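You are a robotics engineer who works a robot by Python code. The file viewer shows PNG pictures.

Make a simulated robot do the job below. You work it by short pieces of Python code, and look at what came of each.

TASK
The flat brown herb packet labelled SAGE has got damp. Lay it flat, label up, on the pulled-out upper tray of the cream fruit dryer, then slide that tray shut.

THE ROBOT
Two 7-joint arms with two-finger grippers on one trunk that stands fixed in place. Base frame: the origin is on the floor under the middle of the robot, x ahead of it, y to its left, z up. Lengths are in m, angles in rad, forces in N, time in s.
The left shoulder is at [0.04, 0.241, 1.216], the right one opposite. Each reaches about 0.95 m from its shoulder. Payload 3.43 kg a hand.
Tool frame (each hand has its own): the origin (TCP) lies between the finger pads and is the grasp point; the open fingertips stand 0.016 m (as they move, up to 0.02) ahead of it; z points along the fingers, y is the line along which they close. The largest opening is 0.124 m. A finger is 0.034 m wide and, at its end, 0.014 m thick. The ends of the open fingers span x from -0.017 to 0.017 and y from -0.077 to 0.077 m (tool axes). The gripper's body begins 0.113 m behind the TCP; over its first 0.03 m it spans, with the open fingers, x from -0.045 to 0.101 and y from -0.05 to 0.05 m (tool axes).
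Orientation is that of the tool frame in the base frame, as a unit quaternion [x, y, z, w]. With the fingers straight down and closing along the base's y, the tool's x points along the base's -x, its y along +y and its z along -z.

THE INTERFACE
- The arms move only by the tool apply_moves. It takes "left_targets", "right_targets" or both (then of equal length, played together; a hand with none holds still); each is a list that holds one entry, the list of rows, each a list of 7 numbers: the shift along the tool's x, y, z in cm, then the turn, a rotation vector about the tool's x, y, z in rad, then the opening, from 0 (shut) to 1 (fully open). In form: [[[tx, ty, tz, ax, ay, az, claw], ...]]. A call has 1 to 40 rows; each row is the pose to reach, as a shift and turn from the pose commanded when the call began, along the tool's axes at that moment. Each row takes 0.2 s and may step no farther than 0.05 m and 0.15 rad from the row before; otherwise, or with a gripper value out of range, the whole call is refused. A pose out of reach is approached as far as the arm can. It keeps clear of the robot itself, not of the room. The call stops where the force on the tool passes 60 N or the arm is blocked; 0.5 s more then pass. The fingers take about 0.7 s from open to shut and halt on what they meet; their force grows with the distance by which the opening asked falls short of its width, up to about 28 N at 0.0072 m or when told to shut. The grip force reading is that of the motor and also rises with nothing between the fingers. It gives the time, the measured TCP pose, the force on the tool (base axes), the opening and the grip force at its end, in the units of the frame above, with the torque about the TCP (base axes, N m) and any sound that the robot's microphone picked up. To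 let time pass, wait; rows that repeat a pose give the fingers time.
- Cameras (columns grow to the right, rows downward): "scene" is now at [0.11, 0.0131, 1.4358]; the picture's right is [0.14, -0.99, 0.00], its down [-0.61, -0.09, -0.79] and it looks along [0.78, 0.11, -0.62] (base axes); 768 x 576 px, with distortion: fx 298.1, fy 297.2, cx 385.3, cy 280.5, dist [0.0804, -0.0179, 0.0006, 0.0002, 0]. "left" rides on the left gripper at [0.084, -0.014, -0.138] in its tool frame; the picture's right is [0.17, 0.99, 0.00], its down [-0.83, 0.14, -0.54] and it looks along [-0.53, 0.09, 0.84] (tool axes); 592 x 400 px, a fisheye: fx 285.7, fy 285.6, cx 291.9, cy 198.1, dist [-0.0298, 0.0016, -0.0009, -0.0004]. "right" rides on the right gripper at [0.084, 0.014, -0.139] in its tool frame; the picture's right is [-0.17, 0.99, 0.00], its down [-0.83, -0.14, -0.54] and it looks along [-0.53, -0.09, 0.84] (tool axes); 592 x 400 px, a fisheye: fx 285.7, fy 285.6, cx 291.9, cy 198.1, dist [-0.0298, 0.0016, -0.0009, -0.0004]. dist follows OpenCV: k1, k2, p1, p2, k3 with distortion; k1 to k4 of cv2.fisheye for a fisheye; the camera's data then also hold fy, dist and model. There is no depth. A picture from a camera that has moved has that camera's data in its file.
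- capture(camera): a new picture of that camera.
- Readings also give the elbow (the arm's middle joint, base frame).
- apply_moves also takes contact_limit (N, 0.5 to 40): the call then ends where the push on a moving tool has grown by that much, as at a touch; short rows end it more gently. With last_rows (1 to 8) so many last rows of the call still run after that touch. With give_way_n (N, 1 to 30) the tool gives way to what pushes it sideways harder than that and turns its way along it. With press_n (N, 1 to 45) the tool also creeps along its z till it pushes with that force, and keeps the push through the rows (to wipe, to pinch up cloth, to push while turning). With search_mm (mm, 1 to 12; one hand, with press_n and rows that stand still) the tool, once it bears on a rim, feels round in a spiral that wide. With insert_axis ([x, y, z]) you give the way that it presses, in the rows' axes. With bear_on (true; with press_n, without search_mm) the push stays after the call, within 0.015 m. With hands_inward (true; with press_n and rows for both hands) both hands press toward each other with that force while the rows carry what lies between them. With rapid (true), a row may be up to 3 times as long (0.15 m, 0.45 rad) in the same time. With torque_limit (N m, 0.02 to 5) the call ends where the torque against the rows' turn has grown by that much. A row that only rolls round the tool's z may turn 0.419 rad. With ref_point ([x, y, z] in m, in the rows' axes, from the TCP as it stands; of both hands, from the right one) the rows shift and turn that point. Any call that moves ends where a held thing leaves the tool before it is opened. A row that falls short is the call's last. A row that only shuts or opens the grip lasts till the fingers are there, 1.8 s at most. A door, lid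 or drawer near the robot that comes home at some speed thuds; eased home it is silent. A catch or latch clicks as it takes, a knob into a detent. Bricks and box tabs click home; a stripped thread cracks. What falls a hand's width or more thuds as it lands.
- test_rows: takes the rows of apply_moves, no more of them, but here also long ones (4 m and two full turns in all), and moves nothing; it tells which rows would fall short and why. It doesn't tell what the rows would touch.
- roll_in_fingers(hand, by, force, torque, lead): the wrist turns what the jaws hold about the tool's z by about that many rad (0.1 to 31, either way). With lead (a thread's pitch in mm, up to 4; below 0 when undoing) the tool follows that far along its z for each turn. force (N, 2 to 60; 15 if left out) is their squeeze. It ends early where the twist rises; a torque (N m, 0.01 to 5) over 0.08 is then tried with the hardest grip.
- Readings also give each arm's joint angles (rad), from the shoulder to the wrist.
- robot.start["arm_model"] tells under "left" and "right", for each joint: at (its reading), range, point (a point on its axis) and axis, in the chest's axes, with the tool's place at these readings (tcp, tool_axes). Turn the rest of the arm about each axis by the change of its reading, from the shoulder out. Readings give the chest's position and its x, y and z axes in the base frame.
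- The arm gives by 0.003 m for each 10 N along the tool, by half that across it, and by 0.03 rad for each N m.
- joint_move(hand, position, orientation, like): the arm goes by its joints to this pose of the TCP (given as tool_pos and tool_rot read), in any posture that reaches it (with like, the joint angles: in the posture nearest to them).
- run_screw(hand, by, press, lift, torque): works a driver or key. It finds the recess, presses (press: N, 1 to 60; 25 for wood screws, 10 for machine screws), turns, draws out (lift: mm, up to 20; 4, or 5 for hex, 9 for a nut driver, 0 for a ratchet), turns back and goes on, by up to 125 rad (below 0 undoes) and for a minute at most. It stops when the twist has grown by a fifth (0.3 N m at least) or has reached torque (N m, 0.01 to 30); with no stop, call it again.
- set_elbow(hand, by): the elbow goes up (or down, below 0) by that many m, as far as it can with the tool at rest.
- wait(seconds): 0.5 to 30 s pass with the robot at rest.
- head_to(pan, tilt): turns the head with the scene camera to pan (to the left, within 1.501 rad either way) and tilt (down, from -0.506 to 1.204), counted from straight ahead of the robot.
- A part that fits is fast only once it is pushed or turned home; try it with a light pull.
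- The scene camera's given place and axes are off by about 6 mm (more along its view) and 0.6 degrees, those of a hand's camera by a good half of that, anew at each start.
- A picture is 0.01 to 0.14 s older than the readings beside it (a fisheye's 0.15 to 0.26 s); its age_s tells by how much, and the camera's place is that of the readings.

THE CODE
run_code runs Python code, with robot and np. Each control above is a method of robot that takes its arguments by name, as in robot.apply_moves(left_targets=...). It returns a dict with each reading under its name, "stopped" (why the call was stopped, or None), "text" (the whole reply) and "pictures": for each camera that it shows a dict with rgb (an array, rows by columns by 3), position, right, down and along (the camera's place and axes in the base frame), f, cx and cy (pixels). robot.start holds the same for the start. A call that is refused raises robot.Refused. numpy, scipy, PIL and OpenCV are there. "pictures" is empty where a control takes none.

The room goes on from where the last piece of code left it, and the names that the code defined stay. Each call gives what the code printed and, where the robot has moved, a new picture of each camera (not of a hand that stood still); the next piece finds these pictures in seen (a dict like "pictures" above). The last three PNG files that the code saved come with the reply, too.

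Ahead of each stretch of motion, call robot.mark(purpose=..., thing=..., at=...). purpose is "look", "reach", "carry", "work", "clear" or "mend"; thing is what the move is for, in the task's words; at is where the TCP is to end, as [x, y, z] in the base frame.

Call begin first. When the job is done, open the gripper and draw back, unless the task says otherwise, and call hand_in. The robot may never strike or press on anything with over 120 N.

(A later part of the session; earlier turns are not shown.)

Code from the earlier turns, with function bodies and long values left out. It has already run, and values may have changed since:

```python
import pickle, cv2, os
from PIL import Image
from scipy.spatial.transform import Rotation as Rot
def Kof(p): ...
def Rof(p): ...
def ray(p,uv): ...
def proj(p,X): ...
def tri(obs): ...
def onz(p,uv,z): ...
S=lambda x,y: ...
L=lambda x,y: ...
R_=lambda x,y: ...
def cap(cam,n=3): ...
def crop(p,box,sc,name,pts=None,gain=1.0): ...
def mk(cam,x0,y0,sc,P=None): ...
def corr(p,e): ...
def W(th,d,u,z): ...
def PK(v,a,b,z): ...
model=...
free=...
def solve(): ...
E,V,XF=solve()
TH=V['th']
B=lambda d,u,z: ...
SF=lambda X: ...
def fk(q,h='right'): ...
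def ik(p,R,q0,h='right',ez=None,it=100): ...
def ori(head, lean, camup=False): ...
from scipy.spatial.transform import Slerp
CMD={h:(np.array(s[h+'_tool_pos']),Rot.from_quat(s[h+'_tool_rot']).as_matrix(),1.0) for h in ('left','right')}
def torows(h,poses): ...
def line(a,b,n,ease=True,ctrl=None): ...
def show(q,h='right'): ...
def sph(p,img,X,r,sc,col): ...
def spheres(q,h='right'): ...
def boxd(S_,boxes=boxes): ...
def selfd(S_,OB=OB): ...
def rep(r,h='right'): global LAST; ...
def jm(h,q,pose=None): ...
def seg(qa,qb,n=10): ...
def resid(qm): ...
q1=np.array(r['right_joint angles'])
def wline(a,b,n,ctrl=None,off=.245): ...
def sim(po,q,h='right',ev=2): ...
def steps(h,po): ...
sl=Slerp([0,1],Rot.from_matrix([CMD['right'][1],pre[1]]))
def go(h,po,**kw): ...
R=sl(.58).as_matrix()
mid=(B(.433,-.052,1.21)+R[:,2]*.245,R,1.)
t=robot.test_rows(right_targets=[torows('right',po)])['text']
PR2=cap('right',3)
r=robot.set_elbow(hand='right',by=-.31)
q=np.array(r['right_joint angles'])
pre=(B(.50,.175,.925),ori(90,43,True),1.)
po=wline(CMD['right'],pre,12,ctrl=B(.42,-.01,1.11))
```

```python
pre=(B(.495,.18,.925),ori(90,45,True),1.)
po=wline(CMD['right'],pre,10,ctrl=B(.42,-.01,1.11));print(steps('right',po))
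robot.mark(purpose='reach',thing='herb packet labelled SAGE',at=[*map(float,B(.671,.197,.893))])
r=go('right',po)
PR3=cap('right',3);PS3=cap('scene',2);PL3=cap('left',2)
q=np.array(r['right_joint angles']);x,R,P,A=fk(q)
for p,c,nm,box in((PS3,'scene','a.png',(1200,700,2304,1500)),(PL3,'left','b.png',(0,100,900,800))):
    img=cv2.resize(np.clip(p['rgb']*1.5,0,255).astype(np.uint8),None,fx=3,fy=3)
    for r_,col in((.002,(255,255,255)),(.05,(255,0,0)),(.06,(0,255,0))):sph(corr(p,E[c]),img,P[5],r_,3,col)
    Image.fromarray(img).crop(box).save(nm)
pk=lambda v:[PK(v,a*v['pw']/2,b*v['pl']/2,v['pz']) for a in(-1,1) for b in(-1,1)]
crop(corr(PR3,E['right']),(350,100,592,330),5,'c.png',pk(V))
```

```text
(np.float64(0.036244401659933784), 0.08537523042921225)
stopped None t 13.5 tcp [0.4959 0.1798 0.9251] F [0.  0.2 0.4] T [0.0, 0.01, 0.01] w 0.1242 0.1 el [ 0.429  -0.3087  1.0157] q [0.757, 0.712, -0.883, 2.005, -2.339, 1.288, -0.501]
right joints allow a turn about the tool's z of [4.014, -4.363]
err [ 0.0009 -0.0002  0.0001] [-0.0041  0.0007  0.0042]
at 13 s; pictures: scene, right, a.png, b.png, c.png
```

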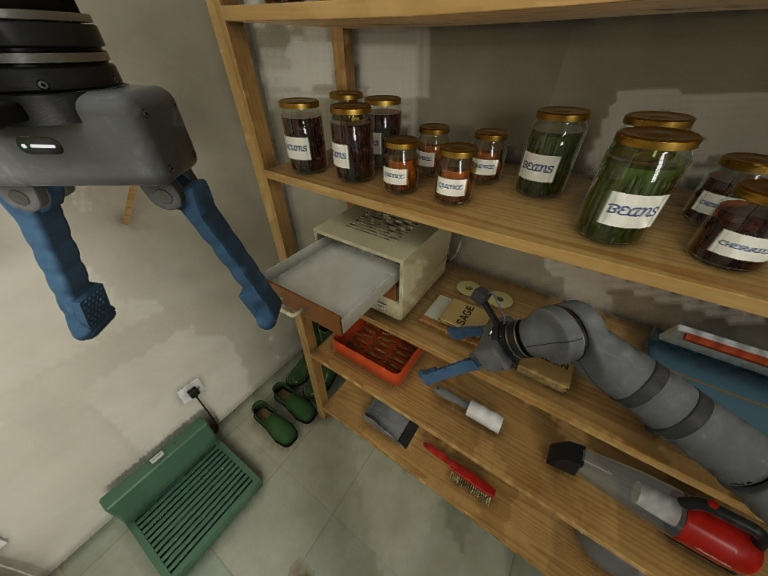

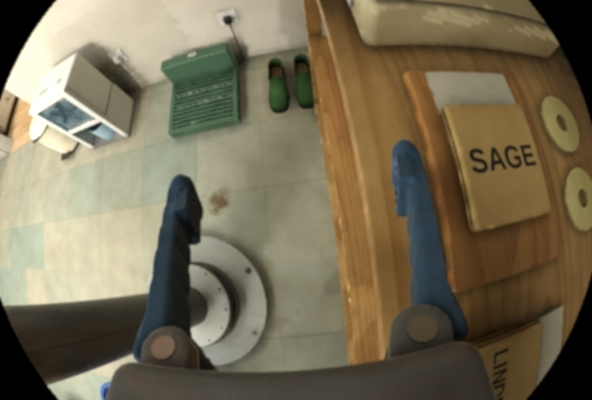

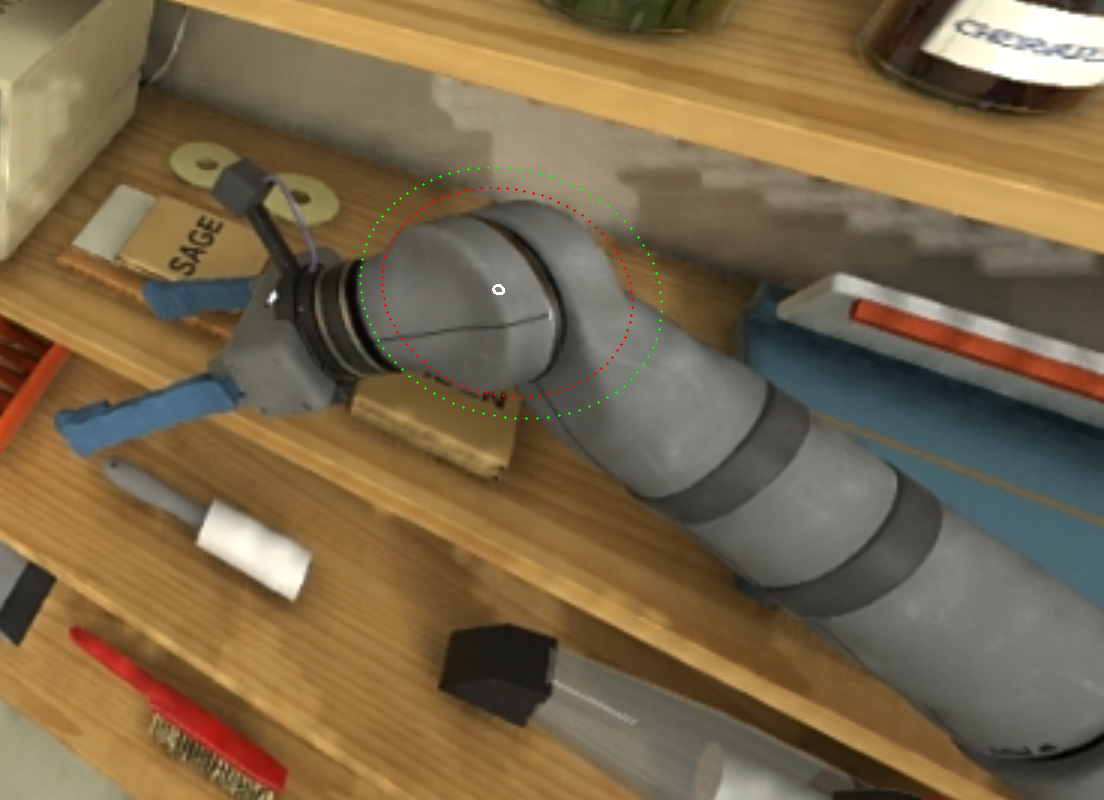

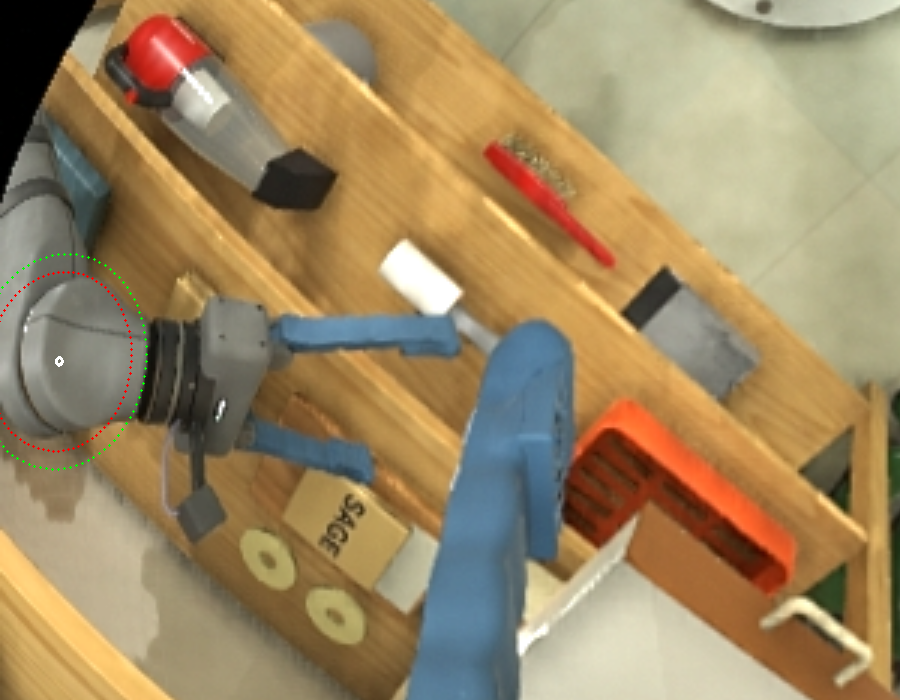

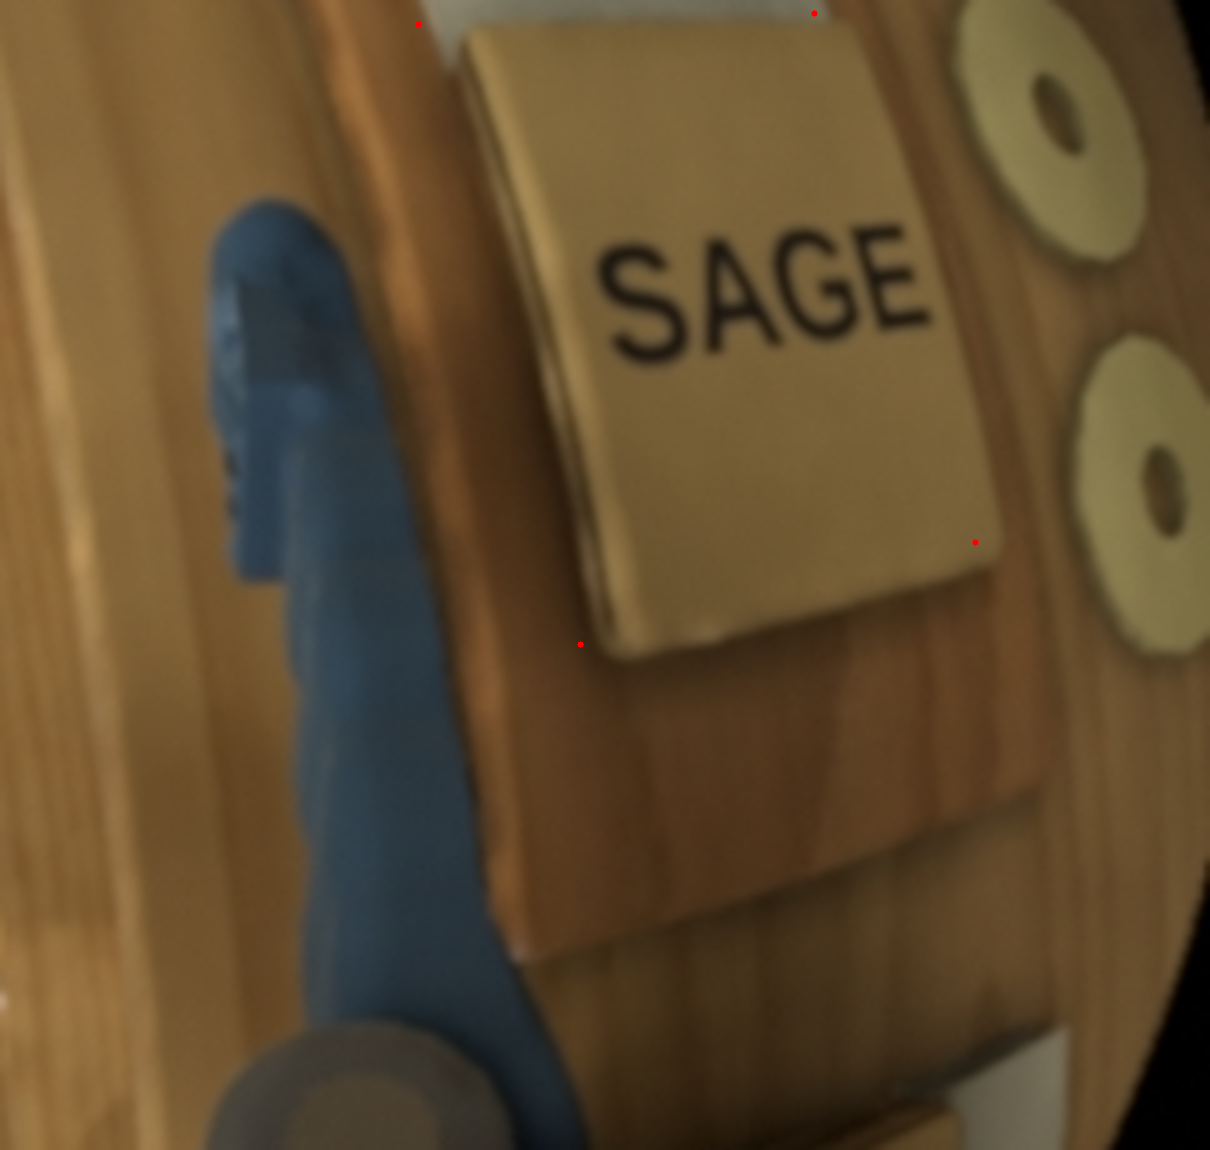

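```python
R3=mk('right',350,100,5,PR3);R31=mk('right',.5,.5,1,PR3);R21=mk('right',.5,.5,1,PR2)
model[0][1].append(R3(1003,556));model[1][1].append(R3(620,660));model[2][1].append(R3(852,20));model[3][1].append(R3(467,25))
model[4][1].append(R31(503,73));model[5][1].append(R31(425,71.5))
free[0][0].append(R3(1058,114));free[1][0].append(R3(1165,492));free[4][0].append(R3(520,963));free[6][0].append(R3(1045,785));free[5][0].append(R31(405,70))
free[3][0].append(R3(1068,1027));free[9][0].append(R31(201,55));free[10][0].append(R31(228,19))
free[9][0].append(R21(407,102));free[10][0].append(R21(448.5,88))
par=dict(V);E,V,XF=solve()
print(SF([V['px'],V['py'],V['pz']]),V['pth']-TH)
crop(corr(PR3,E['right']),(380,50,592,330),4,'c.png',pk(V),1.3)
tr=lambda v:[W(v['thd'],v['dt'],u,z) for u in (v['utR'],v['utL']) for z in (v['ztt'],v['ztb'])]
crop(corr(PR2,E['right']),(430,0,592,130),7,'b.png',tr(V),1.3)
```

```text
{'scene': array([ 0.0047,  0.0016, -0.0014, -0.001 , -0.    ,  0.0021]), 'left': array([-0.0038,  0.0002,  0.0061, -0.0013, -0.0007,  0.0003]), 'right': array([-0.0005,  0.0022, -0.0014, -0.0042, -0.0025,  0.0048])}
{'th': (-0.4422, 0.0031), 'df': (0.551, 0.002), 'zs': (0.8561, 0.0041), 'zu': (1.1963, 0.0025), 'ts': (0.0196, 0.0009), 'uL': (0.7044, 0.006), 'uR': (-0.6131, 0.0035), 'zl': (0.4993, 0.0066), 'thd': (-0.4446, 0.0053), 'dd': (0.5766, 0.0039), 'udR': (0.3273, 0.0038), 'udL': (0.6059, 0.0053), 'zd': (1.058, 0.0032), 'dt': (0.3751, 0.0031), 'utR': (0.3436, 0.0034), 'utL': (0.5971, 0.0058), 'ztt': (1.0417, 0.0043), 'ztb': (0.9898, 0.0048), 'px': (0.6911, 0.0017), 'py': (-0.1161, 0.001), 'pth': (-0.4408, 0.0045), 'pw': (0.0974, 0.001), 'pl': (0.107, 0.0009), 'pz': (0.8829, 0.0027), 'fz': (0.8767, 0.0028), 'fl': (0.04, 0.0008), 'bz': (0.8712, 0.003)}
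[  0.2  -0.6  -0.2  -0.5   2.    0.3  -1.1   1.7  -1.   -0.6   0.4  -1.    0.1  -0.4   0.1   0.3  -1.6   0.7  -0.2   0.2  -0.3   0.2   0.5   0.7
   0.3  -0.   -2.7   0.7  -0.1  -0.3  -0.5  -0.4   2.1  -1.2  -1.8   0.4   0.6  -0.5  -0.3   1.3   0.5  -0.2  -0.5   0.1   0.2  -1.9  -0.6   1.
   0.4   0.5   2.5   1.6  -1.4   1.2  -0.1  -1.7   3.    5.    0.6  -0.9   0.    0.8  -4.4  -0.6   0.5   0.3  -0.6  -0.2  -0.1  -0.2   0.2  -1.
  -0.2  -1.4   0.6   0.9  -1.6  -0.3   1.7  -0.2   0.4  -1.7  -0.7   0.3  -0.1   0.1   0.3   0.1  -0.7  -0.    0.2   0.7   0.1   0.5   0.6  -0.2
   0.4   1.    0.1  -1.    0.8  -2.1   0.1   0.3   0.   -1.   -0.3  -0.1  -0.2   0.5  -0.5   0.5  -0.   -0.   -0.    0.1  -1.4   0.2  -0.1  -0.1
   0.2  -0.2   0.4   1.7  -0.   -2.1   0.4  -0.6   0.2   1.1   0.2   0.3   1.    0.7  -0.7  -0.   -0.3   0.3  -0.5   0.4  -0.    0.3   0.5   0.9
   0.2  -1.4   0.4 -17.3  -1.6   1.    0.8   0.1   0.   -0.6   0.9   0.2   1.   -0.9  -2.4  -0.2   0.3  -0.3   0.4   0.2  -0.3   0.3  -0.3   0.5
   0.    0.2   0.6   0.1  -1.1  -0.1   0.6  -0.2  -1.2   0.3  -1.5   0.4  -0.9   0.1  -0.4   0.    0.4  -0.1   0.3   0.   -0.3  -0.1   0.6   0.8
   0.7   1.5   0.4  -0.9  -0.8   0.3  -2.6   1.7   0.1   0.3  -1.   -0.6  -0.1  -0.3  -0.1  -1.6   0.3   1.4  -0.7  -2.1  -1.5   1.4   1.2   0.4
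  -0.4  -0.1  -0.    0.3  -1.6   0.1   2.5  -0.3  -0.2   0.1  -0.2   0.9  -0.6  -1.   -0.6   1.2]
[ 0.8243 -0.1368  0.8699] [0.8035 0.229  0.8699]
[ 0.7879 -0.2176  0.8689] [0.8053 0.1405 0.8689]
[ 0.6449 -0.3706  0.8727] [ 0.7415 -0.059   0.8727]
[ 0.687  -0.2793  0.874 ] [0.7404 0.0415 0.874 ]
[ 0.5878 -0.1759  0.8712] [0.6065 0.0925 0.8712]
[0.6737 0.0025 0.8711] [0.6079 0.2905 0.8711]
[ 0.7067 -0.2328  0.8714] [0.7383 0.0919 0.8714]
[ 0.46    0.2658 -0.    ] [ 0.302   0.4371 -0.    ]
[ 0.5873  0.5338 -0.    ] [ 0.3024  0.7337 -0.    ]
[0.4997 0.9319 0.1904] [0.0528 1.0561 0.1904]
[0.7062 0.8954 0.2923] [0.2551 1.1115 0.2923]
[0.6744 0.0087 0.1231] [0.6058 0.2964 0.1231]
[ 0.6685 -0.0614  0.1973] [0.6305 0.2305 0.1973]
[0.4996 0.249  1.0204] [0.345  0.4388 1.0204]
[0.5251 0.301  1.0169] [0.3458 0.4967 1.0169]
[0.5181 0.2337 1.0236] [0.3683 0.4329 1.0236]
[0.2416 0.0122 0.0411] [0.2132 0.1144 0.0411]
[0.1089 0.2172 0.0411] [0.0055 0.2429 0.0411]
[0.6747 0.1894 0.8829] -0.0006581609517441467
at 13 s; pictures: c.png, b.png
```

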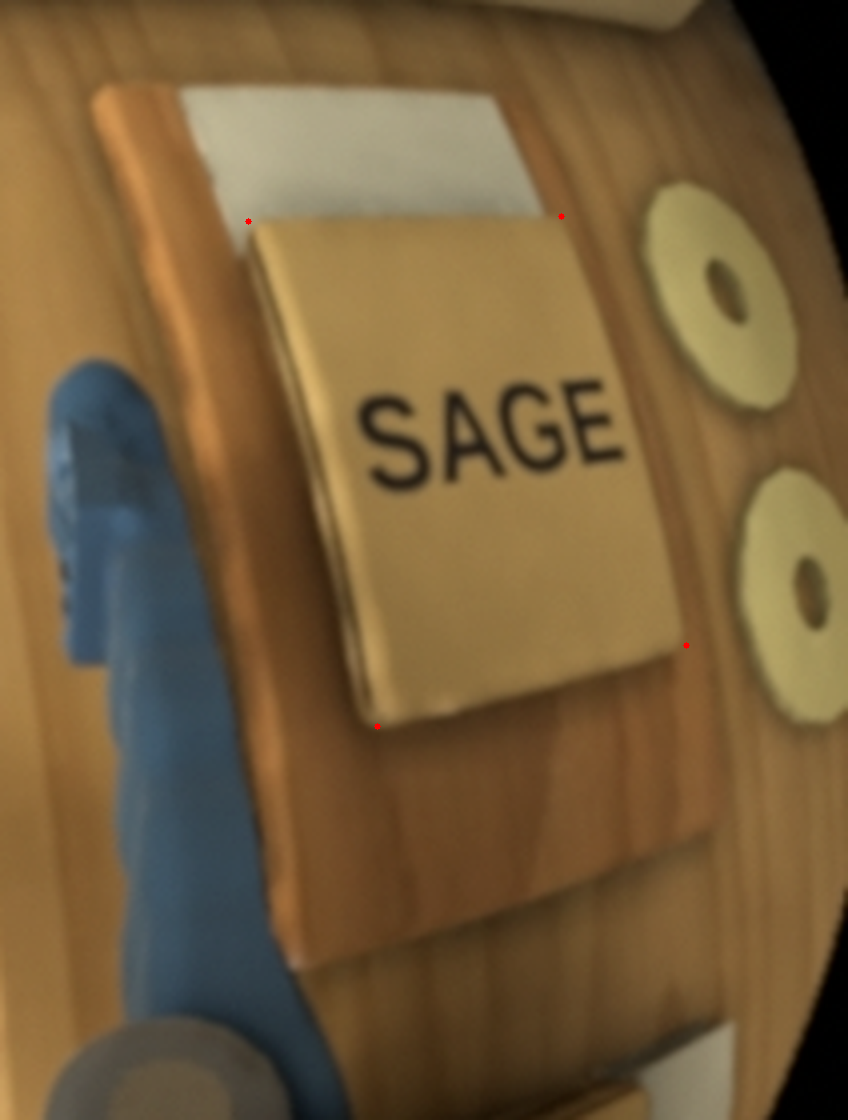

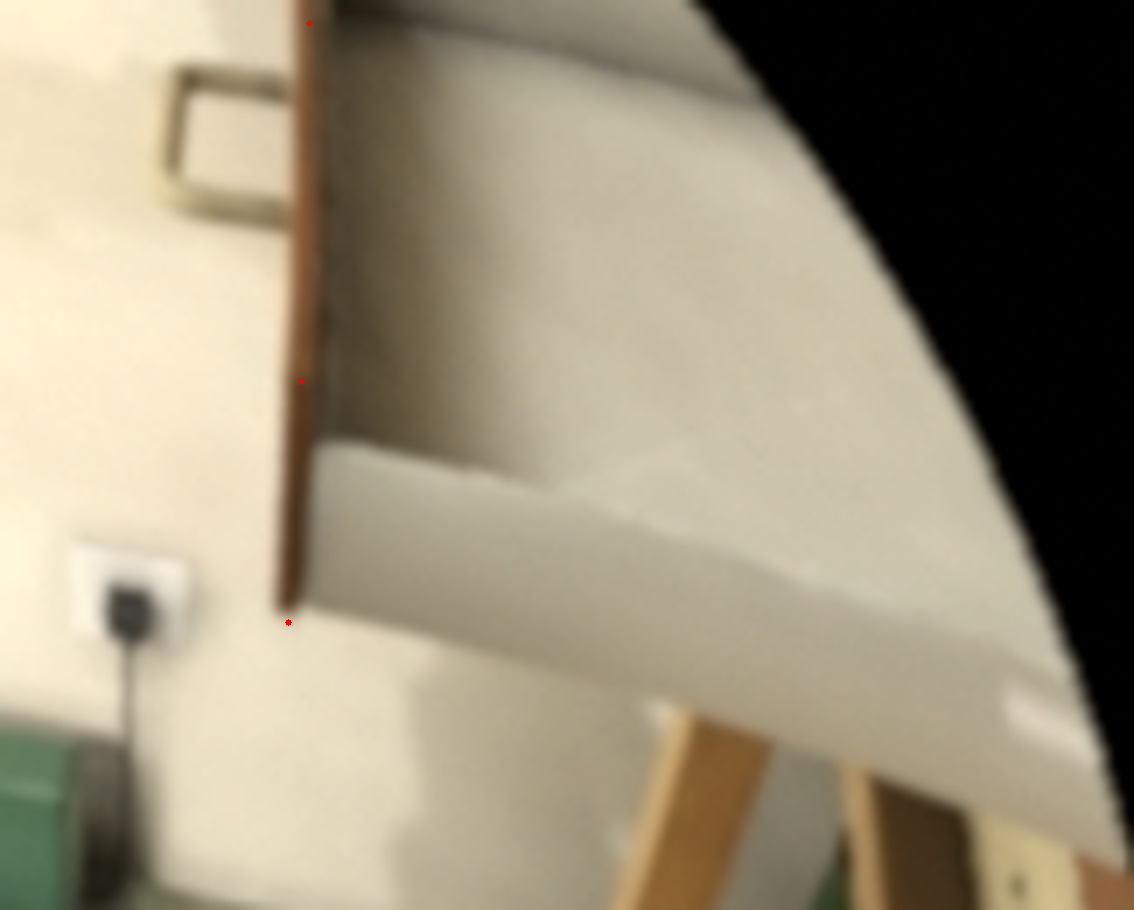

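```python
hov=(B(.6747,.195,.915),ori(90,40,True),1.)
po=line(CMD['right'],hov,9,ctrl=B(.61,.19,.926));print(steps('right',po));sim(po,np.array(LAST['right_joint angles']))
robot.mark(purpose='reach',thing='herb packet labelled SAGE',at=[*map(float,B(.6747,.195,.896))])
r=go('right',po)
PR4=cap('right',3)
crop(corr(PR4,E['right']),(130,50,470,350),4,'c.png',pk(V),1.1)
```

```text
(np.float64(0.02708823232689972), 0.01256924358432133)
0.000 0.018 [ 0.8   0.69 -0.88  1.89 -2.28  1.29 -0.59] tcp [0.531 0.183 0.925] cam [0.531 0.165 1.089] wr [0.531 0.012 1.101] el [ 0.437 -0.299  1.023]
0.000 0.014 [ 0.88  0.65 -0.89  1.7  -2.2   1.31 -0.73] tcp [0.584 0.188 0.924] cam [0.584 0.173 1.088] wr [0.584 0.021 1.103] el [ 0.451 -0.278  1.036]
0.000 0.013 [ 0.96  0.59 -0.91  1.49 -2.15  1.34 -0.88] tcp [0.633 0.192 0.92 ] cam [0.633 0.181 1.085] wr [0.633 0.029 1.104] el [ 0.463 -0.253  1.049]
0.000 0.014 [ 1.02  0.55 -0.93  1.33 -2.11  1.36 -0.98] tcp [0.666 0.194 0.916] cam [0.666 0.187 1.081] wr [0.666 0.036 1.103] el [ 0.471 -0.232  1.06 ]
0.000 0.014 [ 1.03  0.53 -0.93  1.29 -2.11  1.36 -1.01] tcp [0.675 0.195 0.915] cam [0.675 0.189 1.08 ] wr [0.675 0.037 1.103] el [ 0.473 -0.226  1.063]
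stopped None t 15.8 tcp [0.6742 0.1962 0.9144] F [-0.  -0.1 -0.4] T [0.05, 0.0, 0.03] w 0.1242 0.0 el [ 0.4728 -0.2231  1.0613] q [1.026, 0.532, -0.923, 1.286, -2.108, 1.361, -1.018]
right joints allow a turn about the tool's z of [4.363, -2.094]
err [-0.0005  0.0012 -0.0006] [ 0.0065 -0.0029  0.0017]
at 16 s; pictures: scene, right, c.png
```

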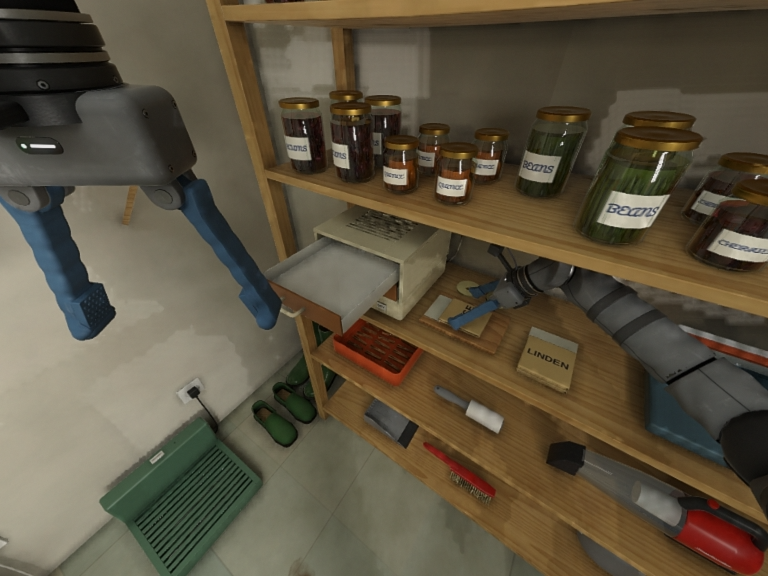

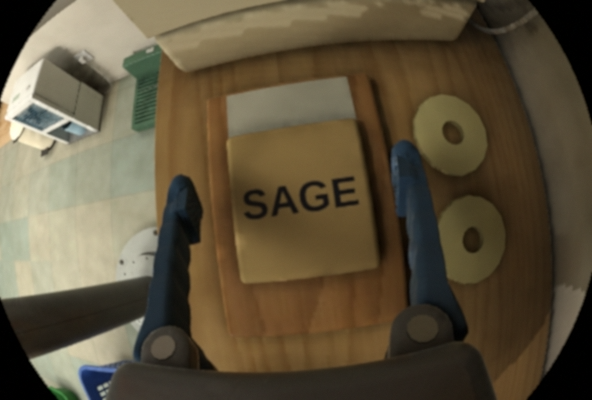

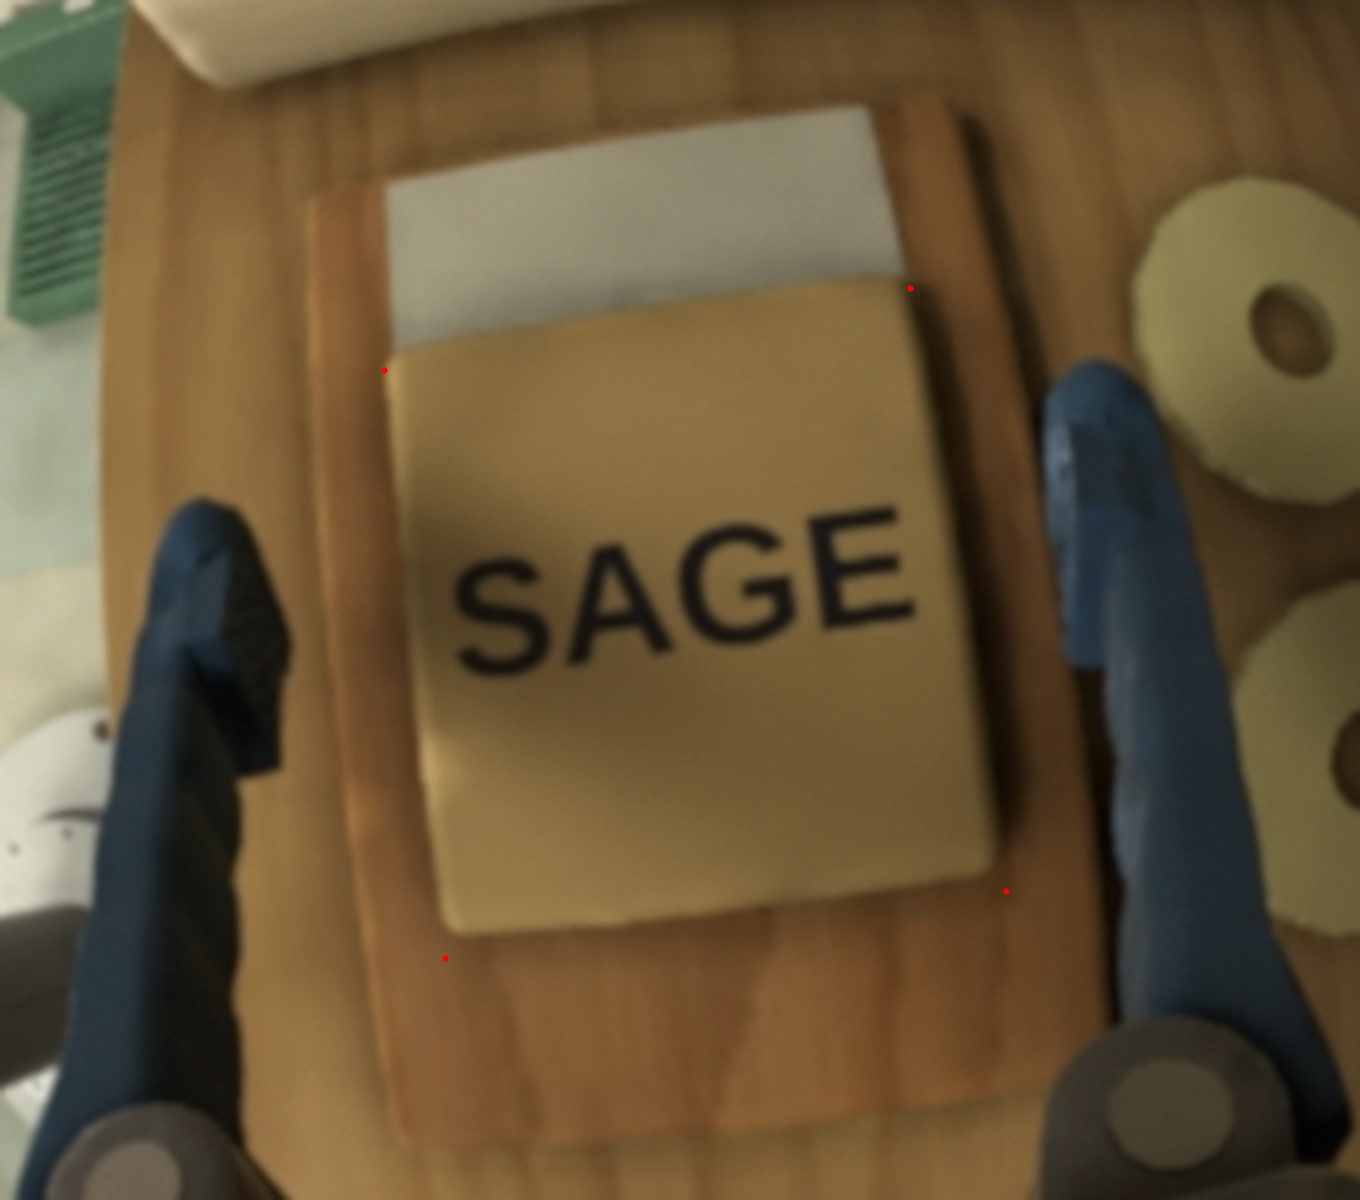

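```python
R4=mk('right',130,50,4,PR4)
prs=[(R3(1003,556),R4(998,870)),(R3(620,660),R4(448,940)),(R3(852,20),R4(905,275)),(R3(467,25),R4(387,352)),(R31(503,73),R4(868,103)),(R31(425,71.5),R4(385,184)),(R3(1058,114),R4(1292,330)),(R3(520,963),R4(398,1148)),(R31(404,71),R4(308,198))]
for a,b in prs:
    for e_ in (E['right'],np.zeros(6)):
        X,e=tri([(corr(o[1],e_),o[2]) for o in (a,b)]);print(SF(X),e,end='   ')
    print()
for e_ in (E['right'],np.zeros(6)):
    c=np.array([SF(onz(corr(PR4,e_),b[2],.882)) for a,b in prs[:4]]);print(c,c.mean(0))
Rt=Rot.from_quat(LAST['right_tool_rot']).as_matrix();pt=np.array(LAST['right_tool_pos'])
fp=[pt+Rt@[x,y,z] for x in(-.017,.017) for y,z in((-.062,.009),(.062,.009),(-.069,.016),(.069,.016))]
crop(corr(PR4,E['right']),(130,120,470,270),4,'c.png',fp,1.6)
```

```text
[0.723  0.1379 0.8813] [0.0016, 0.0016]   [0.7242 0.1416 0.8816] [0.0013, 0.0013]   
[0.6266 0.1372 0.8808] [0.0016, 0.0016]   [0.6283 0.1405 0.8801] [0.0013, 0.0013]   
[0.723  0.2438 0.8838] [0.0012, 0.0012]   [0.7238 0.2472 0.8843] [0.0007, 0.0007]   
[0.6275 0.2447 0.8833] [0.0015, 0.0015]   [0.6286 0.2478 0.8831] [0.0009, 0.0009]   
[0.7247 0.2842 0.8777] [0.0014, 0.0014]   [0.7254 0.2876 0.8783] [0.0008, 0.0008]   
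[0.6265 0.2851 0.8759] [0.0014, 0.0014]   [0.6275 0.2883 0.8757] [0.0008, 0.0008]   
[0.8063 0.23   0.8683] [0.0018, 0.0018]   [0.8064 0.2336 0.8696] [0.0014, 0.0014]   
[0.6064 0.0933 0.8707] [0.0021, 0.0021]   [0.6083 0.0966 0.8695] [0.0019, 0.0019]   
[0.6074 0.2896 0.8709] [0.0011, 0.0011]   [0.6084 0.2927 0.8707] [0.0004, 0.0004]   
[[0.7226 0.1396 0.882 ]
 [0.6268 0.139  0.882 ]
 [0.7232 0.2458 0.882 ]
 [0.6267 0.2468 0.882 ]] [0.6748 0.1928 0.882 ]
[[0.7238 0.143  0.882 ]
 [0.6287 0.1421 0.882 ]
 [0.7242 0.2488 0.882 ]
 [0.628  0.2493 0.882 ]] [0.6762 0.1958 0.882 ]
at 16 s; pictures: c.png
```

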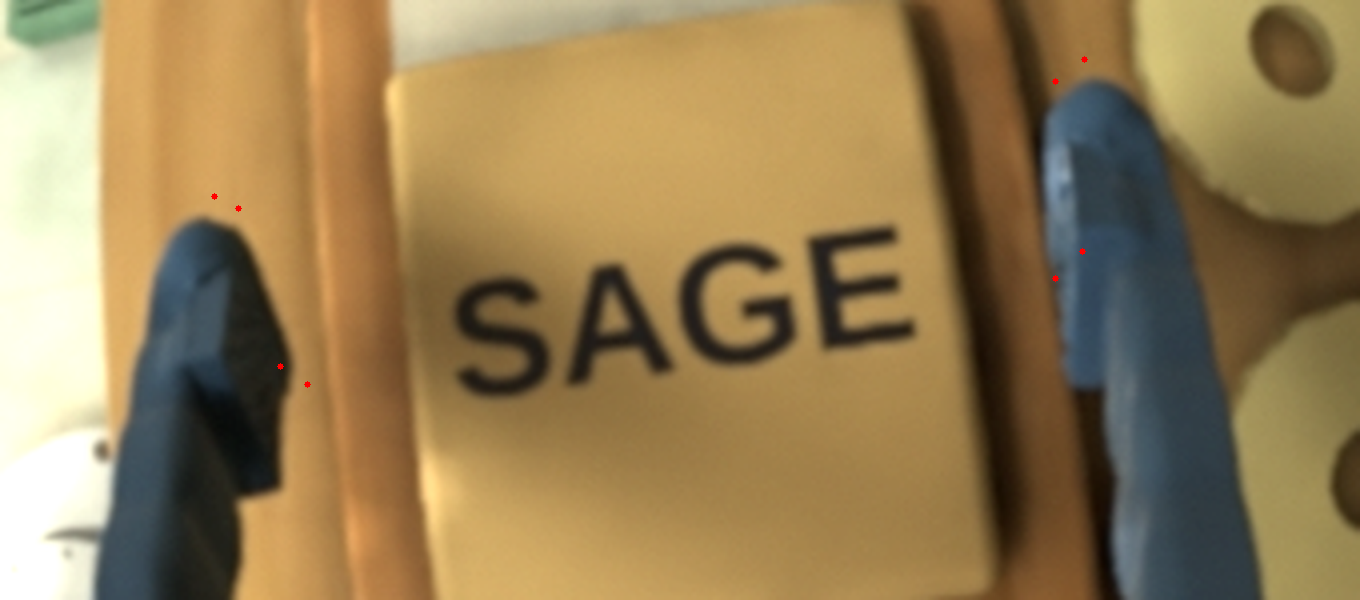

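```python
Rg=ori(90,40,True);g=.9
po=[(B(.675,.196,.910),Rg,g),(B(.675,.197,.905),Rg,g),(B(.675,.197,.901),Rg,g)]+[(B(.675,.197,z),Rg,g) for z in np.arange(.8985,.8865,-.0015)]
robot.mark(purpose='reach',thing='herb packet labelled SAGE',at=[*map(float,B(.675,.197,.893))])
r=go('right',po,contact_limit=3)
```

```text
stopped stopped in row 10 (right hand): the force on the tool changed by as much as was asked; the commanded pose now lies on the row's line, as far along as the tool got t 18.3 tcp [0.6753 0.1965 0.8935] F [ 0.4 -0.1  0. ] T [-0.02, -0.03, -0.02] w 0.112 0.1 el [ 0.4703 -0.2237  1.0559] q [1.005, 0.515, -0.93, 1.251, -2.103, 1.333, -1.037]
right joints allow a turn about the tool's z of [4.363, -1.92]
stopped in row 10 (right hand) the force on the tool changed by as much as was asked; the commanded pose now lies on the row's line, as far along as the tool got
err [ 0.0003 -0.0005  0.007 ] [0.0006 0.0031 0.0027]
at 18 s; pictures: scene, right
```

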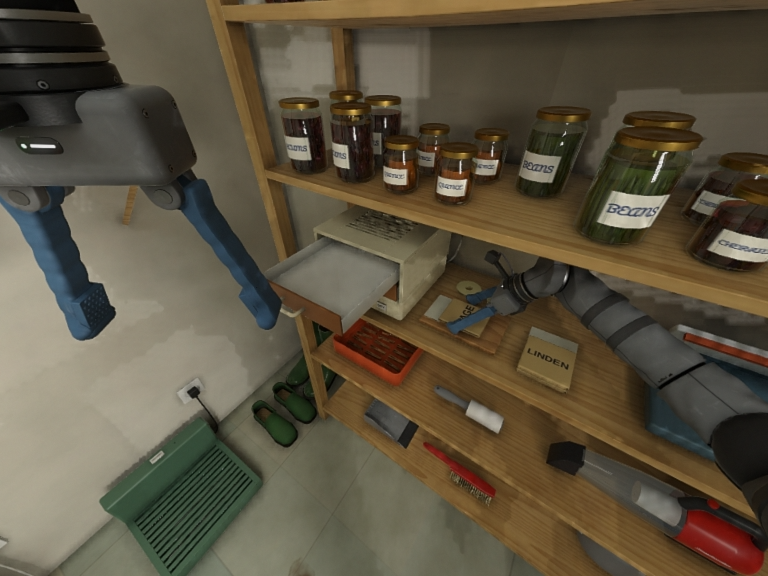

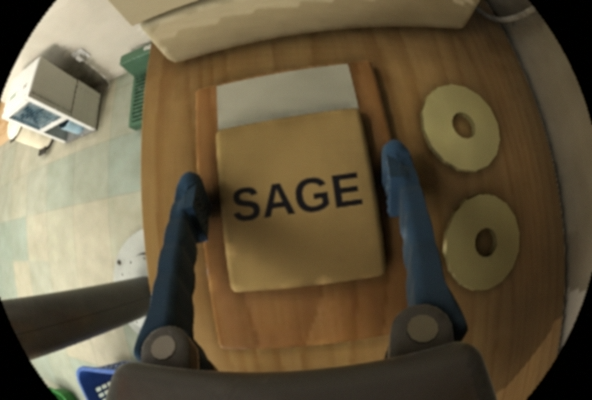

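```python
CMD['right']=(B(.675,.197,.8935),Rg,.9)
G=.0905/.124
po=[(B(.675,.197,.8939),Rg,.83),(B(.675,.197,.8942),Rg,.77),(B(.675,.197,.8942),Rg,G),(B(.675,.197,.8942),Rg,G)]
r=go('right',po)
```

```text
stopped None t 20.7 tcp [0.6748 0.1973 0.8946] F [-0.7 -0.4  1.5] T [0.0, -0.01, 0.0] w 0.092 3.5 el [ 0.468  -0.2235  1.0521] q [1.007, 0.518, -0.932, 1.257, -2.103, 1.333, -1.033]
left_mean force [-0.04, -0.24, 0.18]
right_mean force [0.07, -0.26, 1.12]
right joints allow a turn about the tool's z of [4.363, -1.92]
err [-0.0002  0.0003  0.0004] [0.0012 0.0005 0.0018]
at 21 s; pictures: scene, right
```

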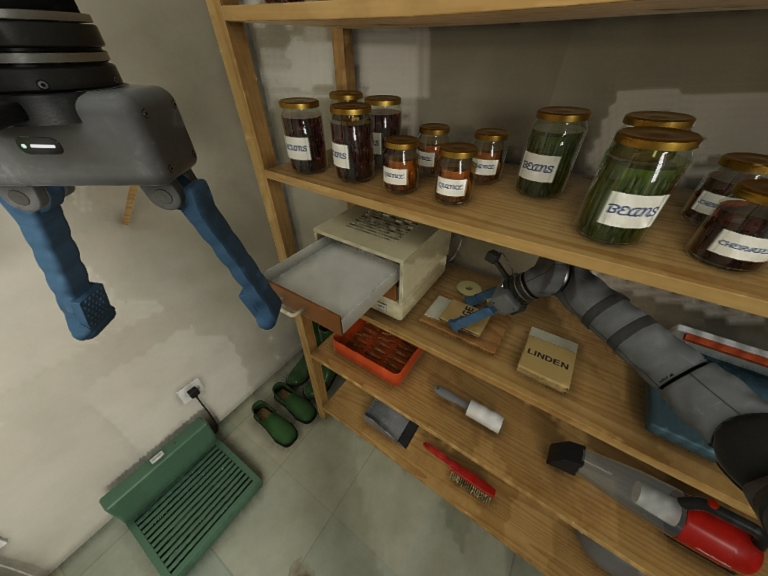

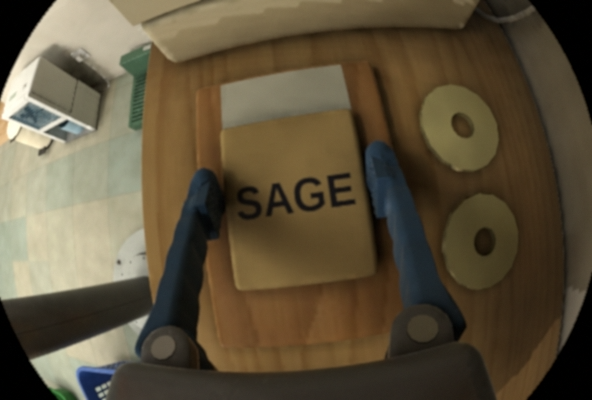

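```python
PR5=cap('right',4);PL5=cap('left',3);PS5=cap('scene',3)
crop(PR5,(160,50,430,310),5,'a.png',None,1.6)
crop(PS5,(410,250,540,360),9,'b.png',None,1.6)
crop(PL5,(60,150,160,250),10,'c.png',None,1.4)
```

```text
at 21 s; pictures: a.png, b.png, c.png
```

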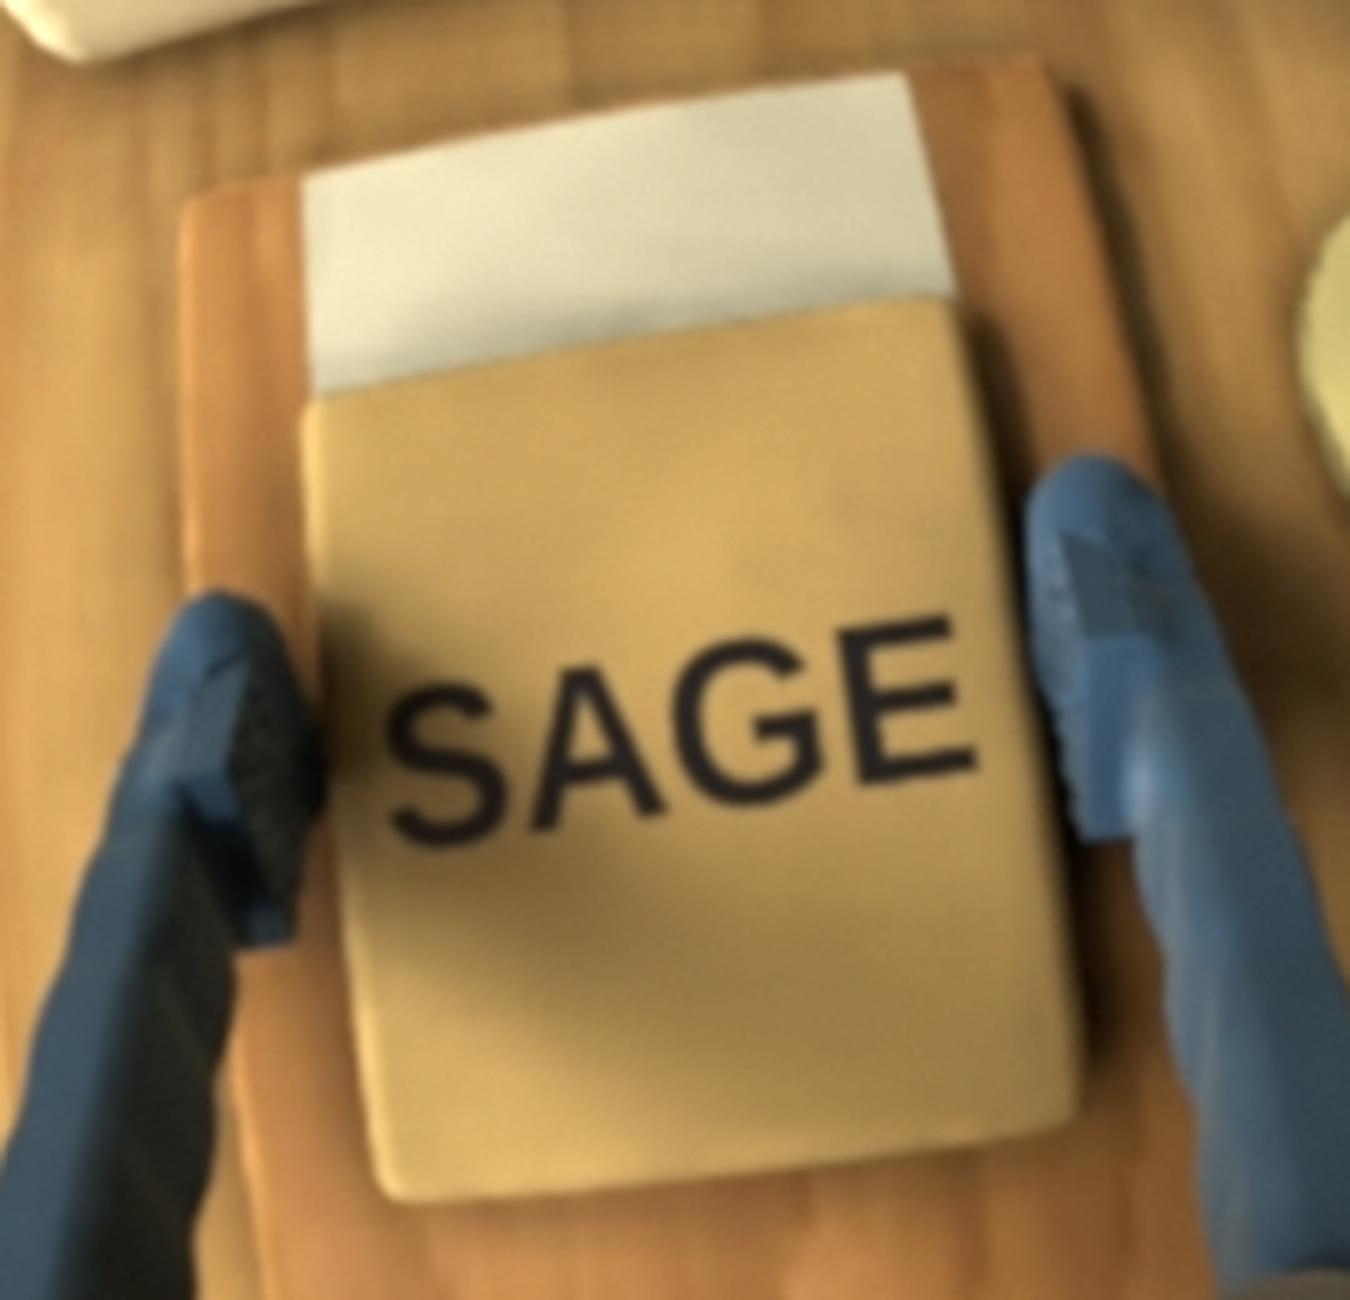

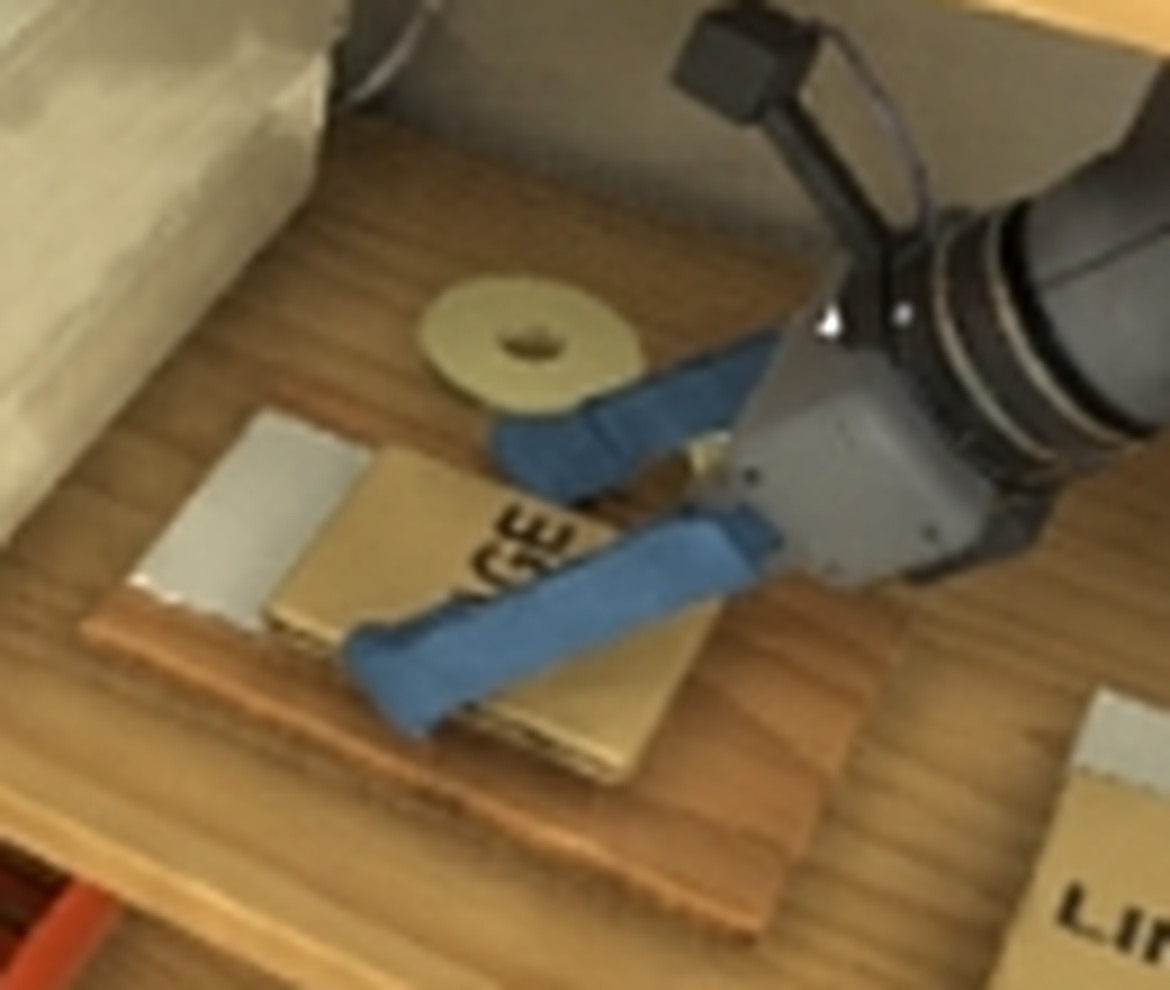

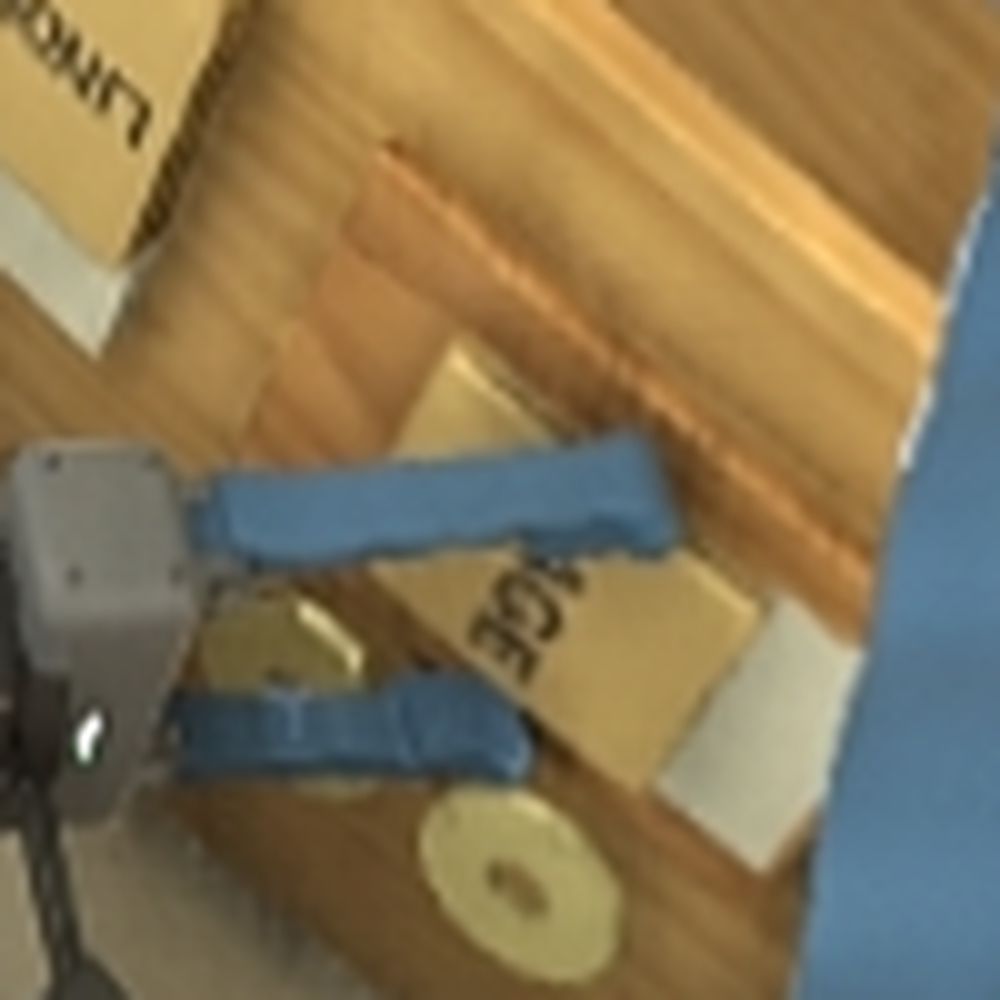

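```python
robot.mark(purpose='carry',thing='herb packet labelled SAGE',at=[*map(float,B(.468,.455,1.018))])
po=line(CMD['right'],(B(.635,.197,.913),Rg,G),6,ctrl=B(.675,.197,.915))
r=go('right',po)
PR6=cap('right',3);crop(PR6,(160,50,430,310),4,'a.png',None,1.5)
```

```text
stopped None t 22.5 tcp [0.6356 0.1971 0.9128] F [ 0.7 -0.  -1. ] T [0.03, -0.01, 0.01] w 0.0917 1.7 el [ 0.4656 -0.2447  1.0511] q [0.981, 0.574, -0.939, 1.457, -2.155, 1.342, -0.878]
right joints allow a turn about the tool's z of [4.189, -2.269]
err [ 0.0006  0.0001 -0.0002] [0.0012 0.0005 0.0018]
at 22 s; pictures: scene, right, a.png
```

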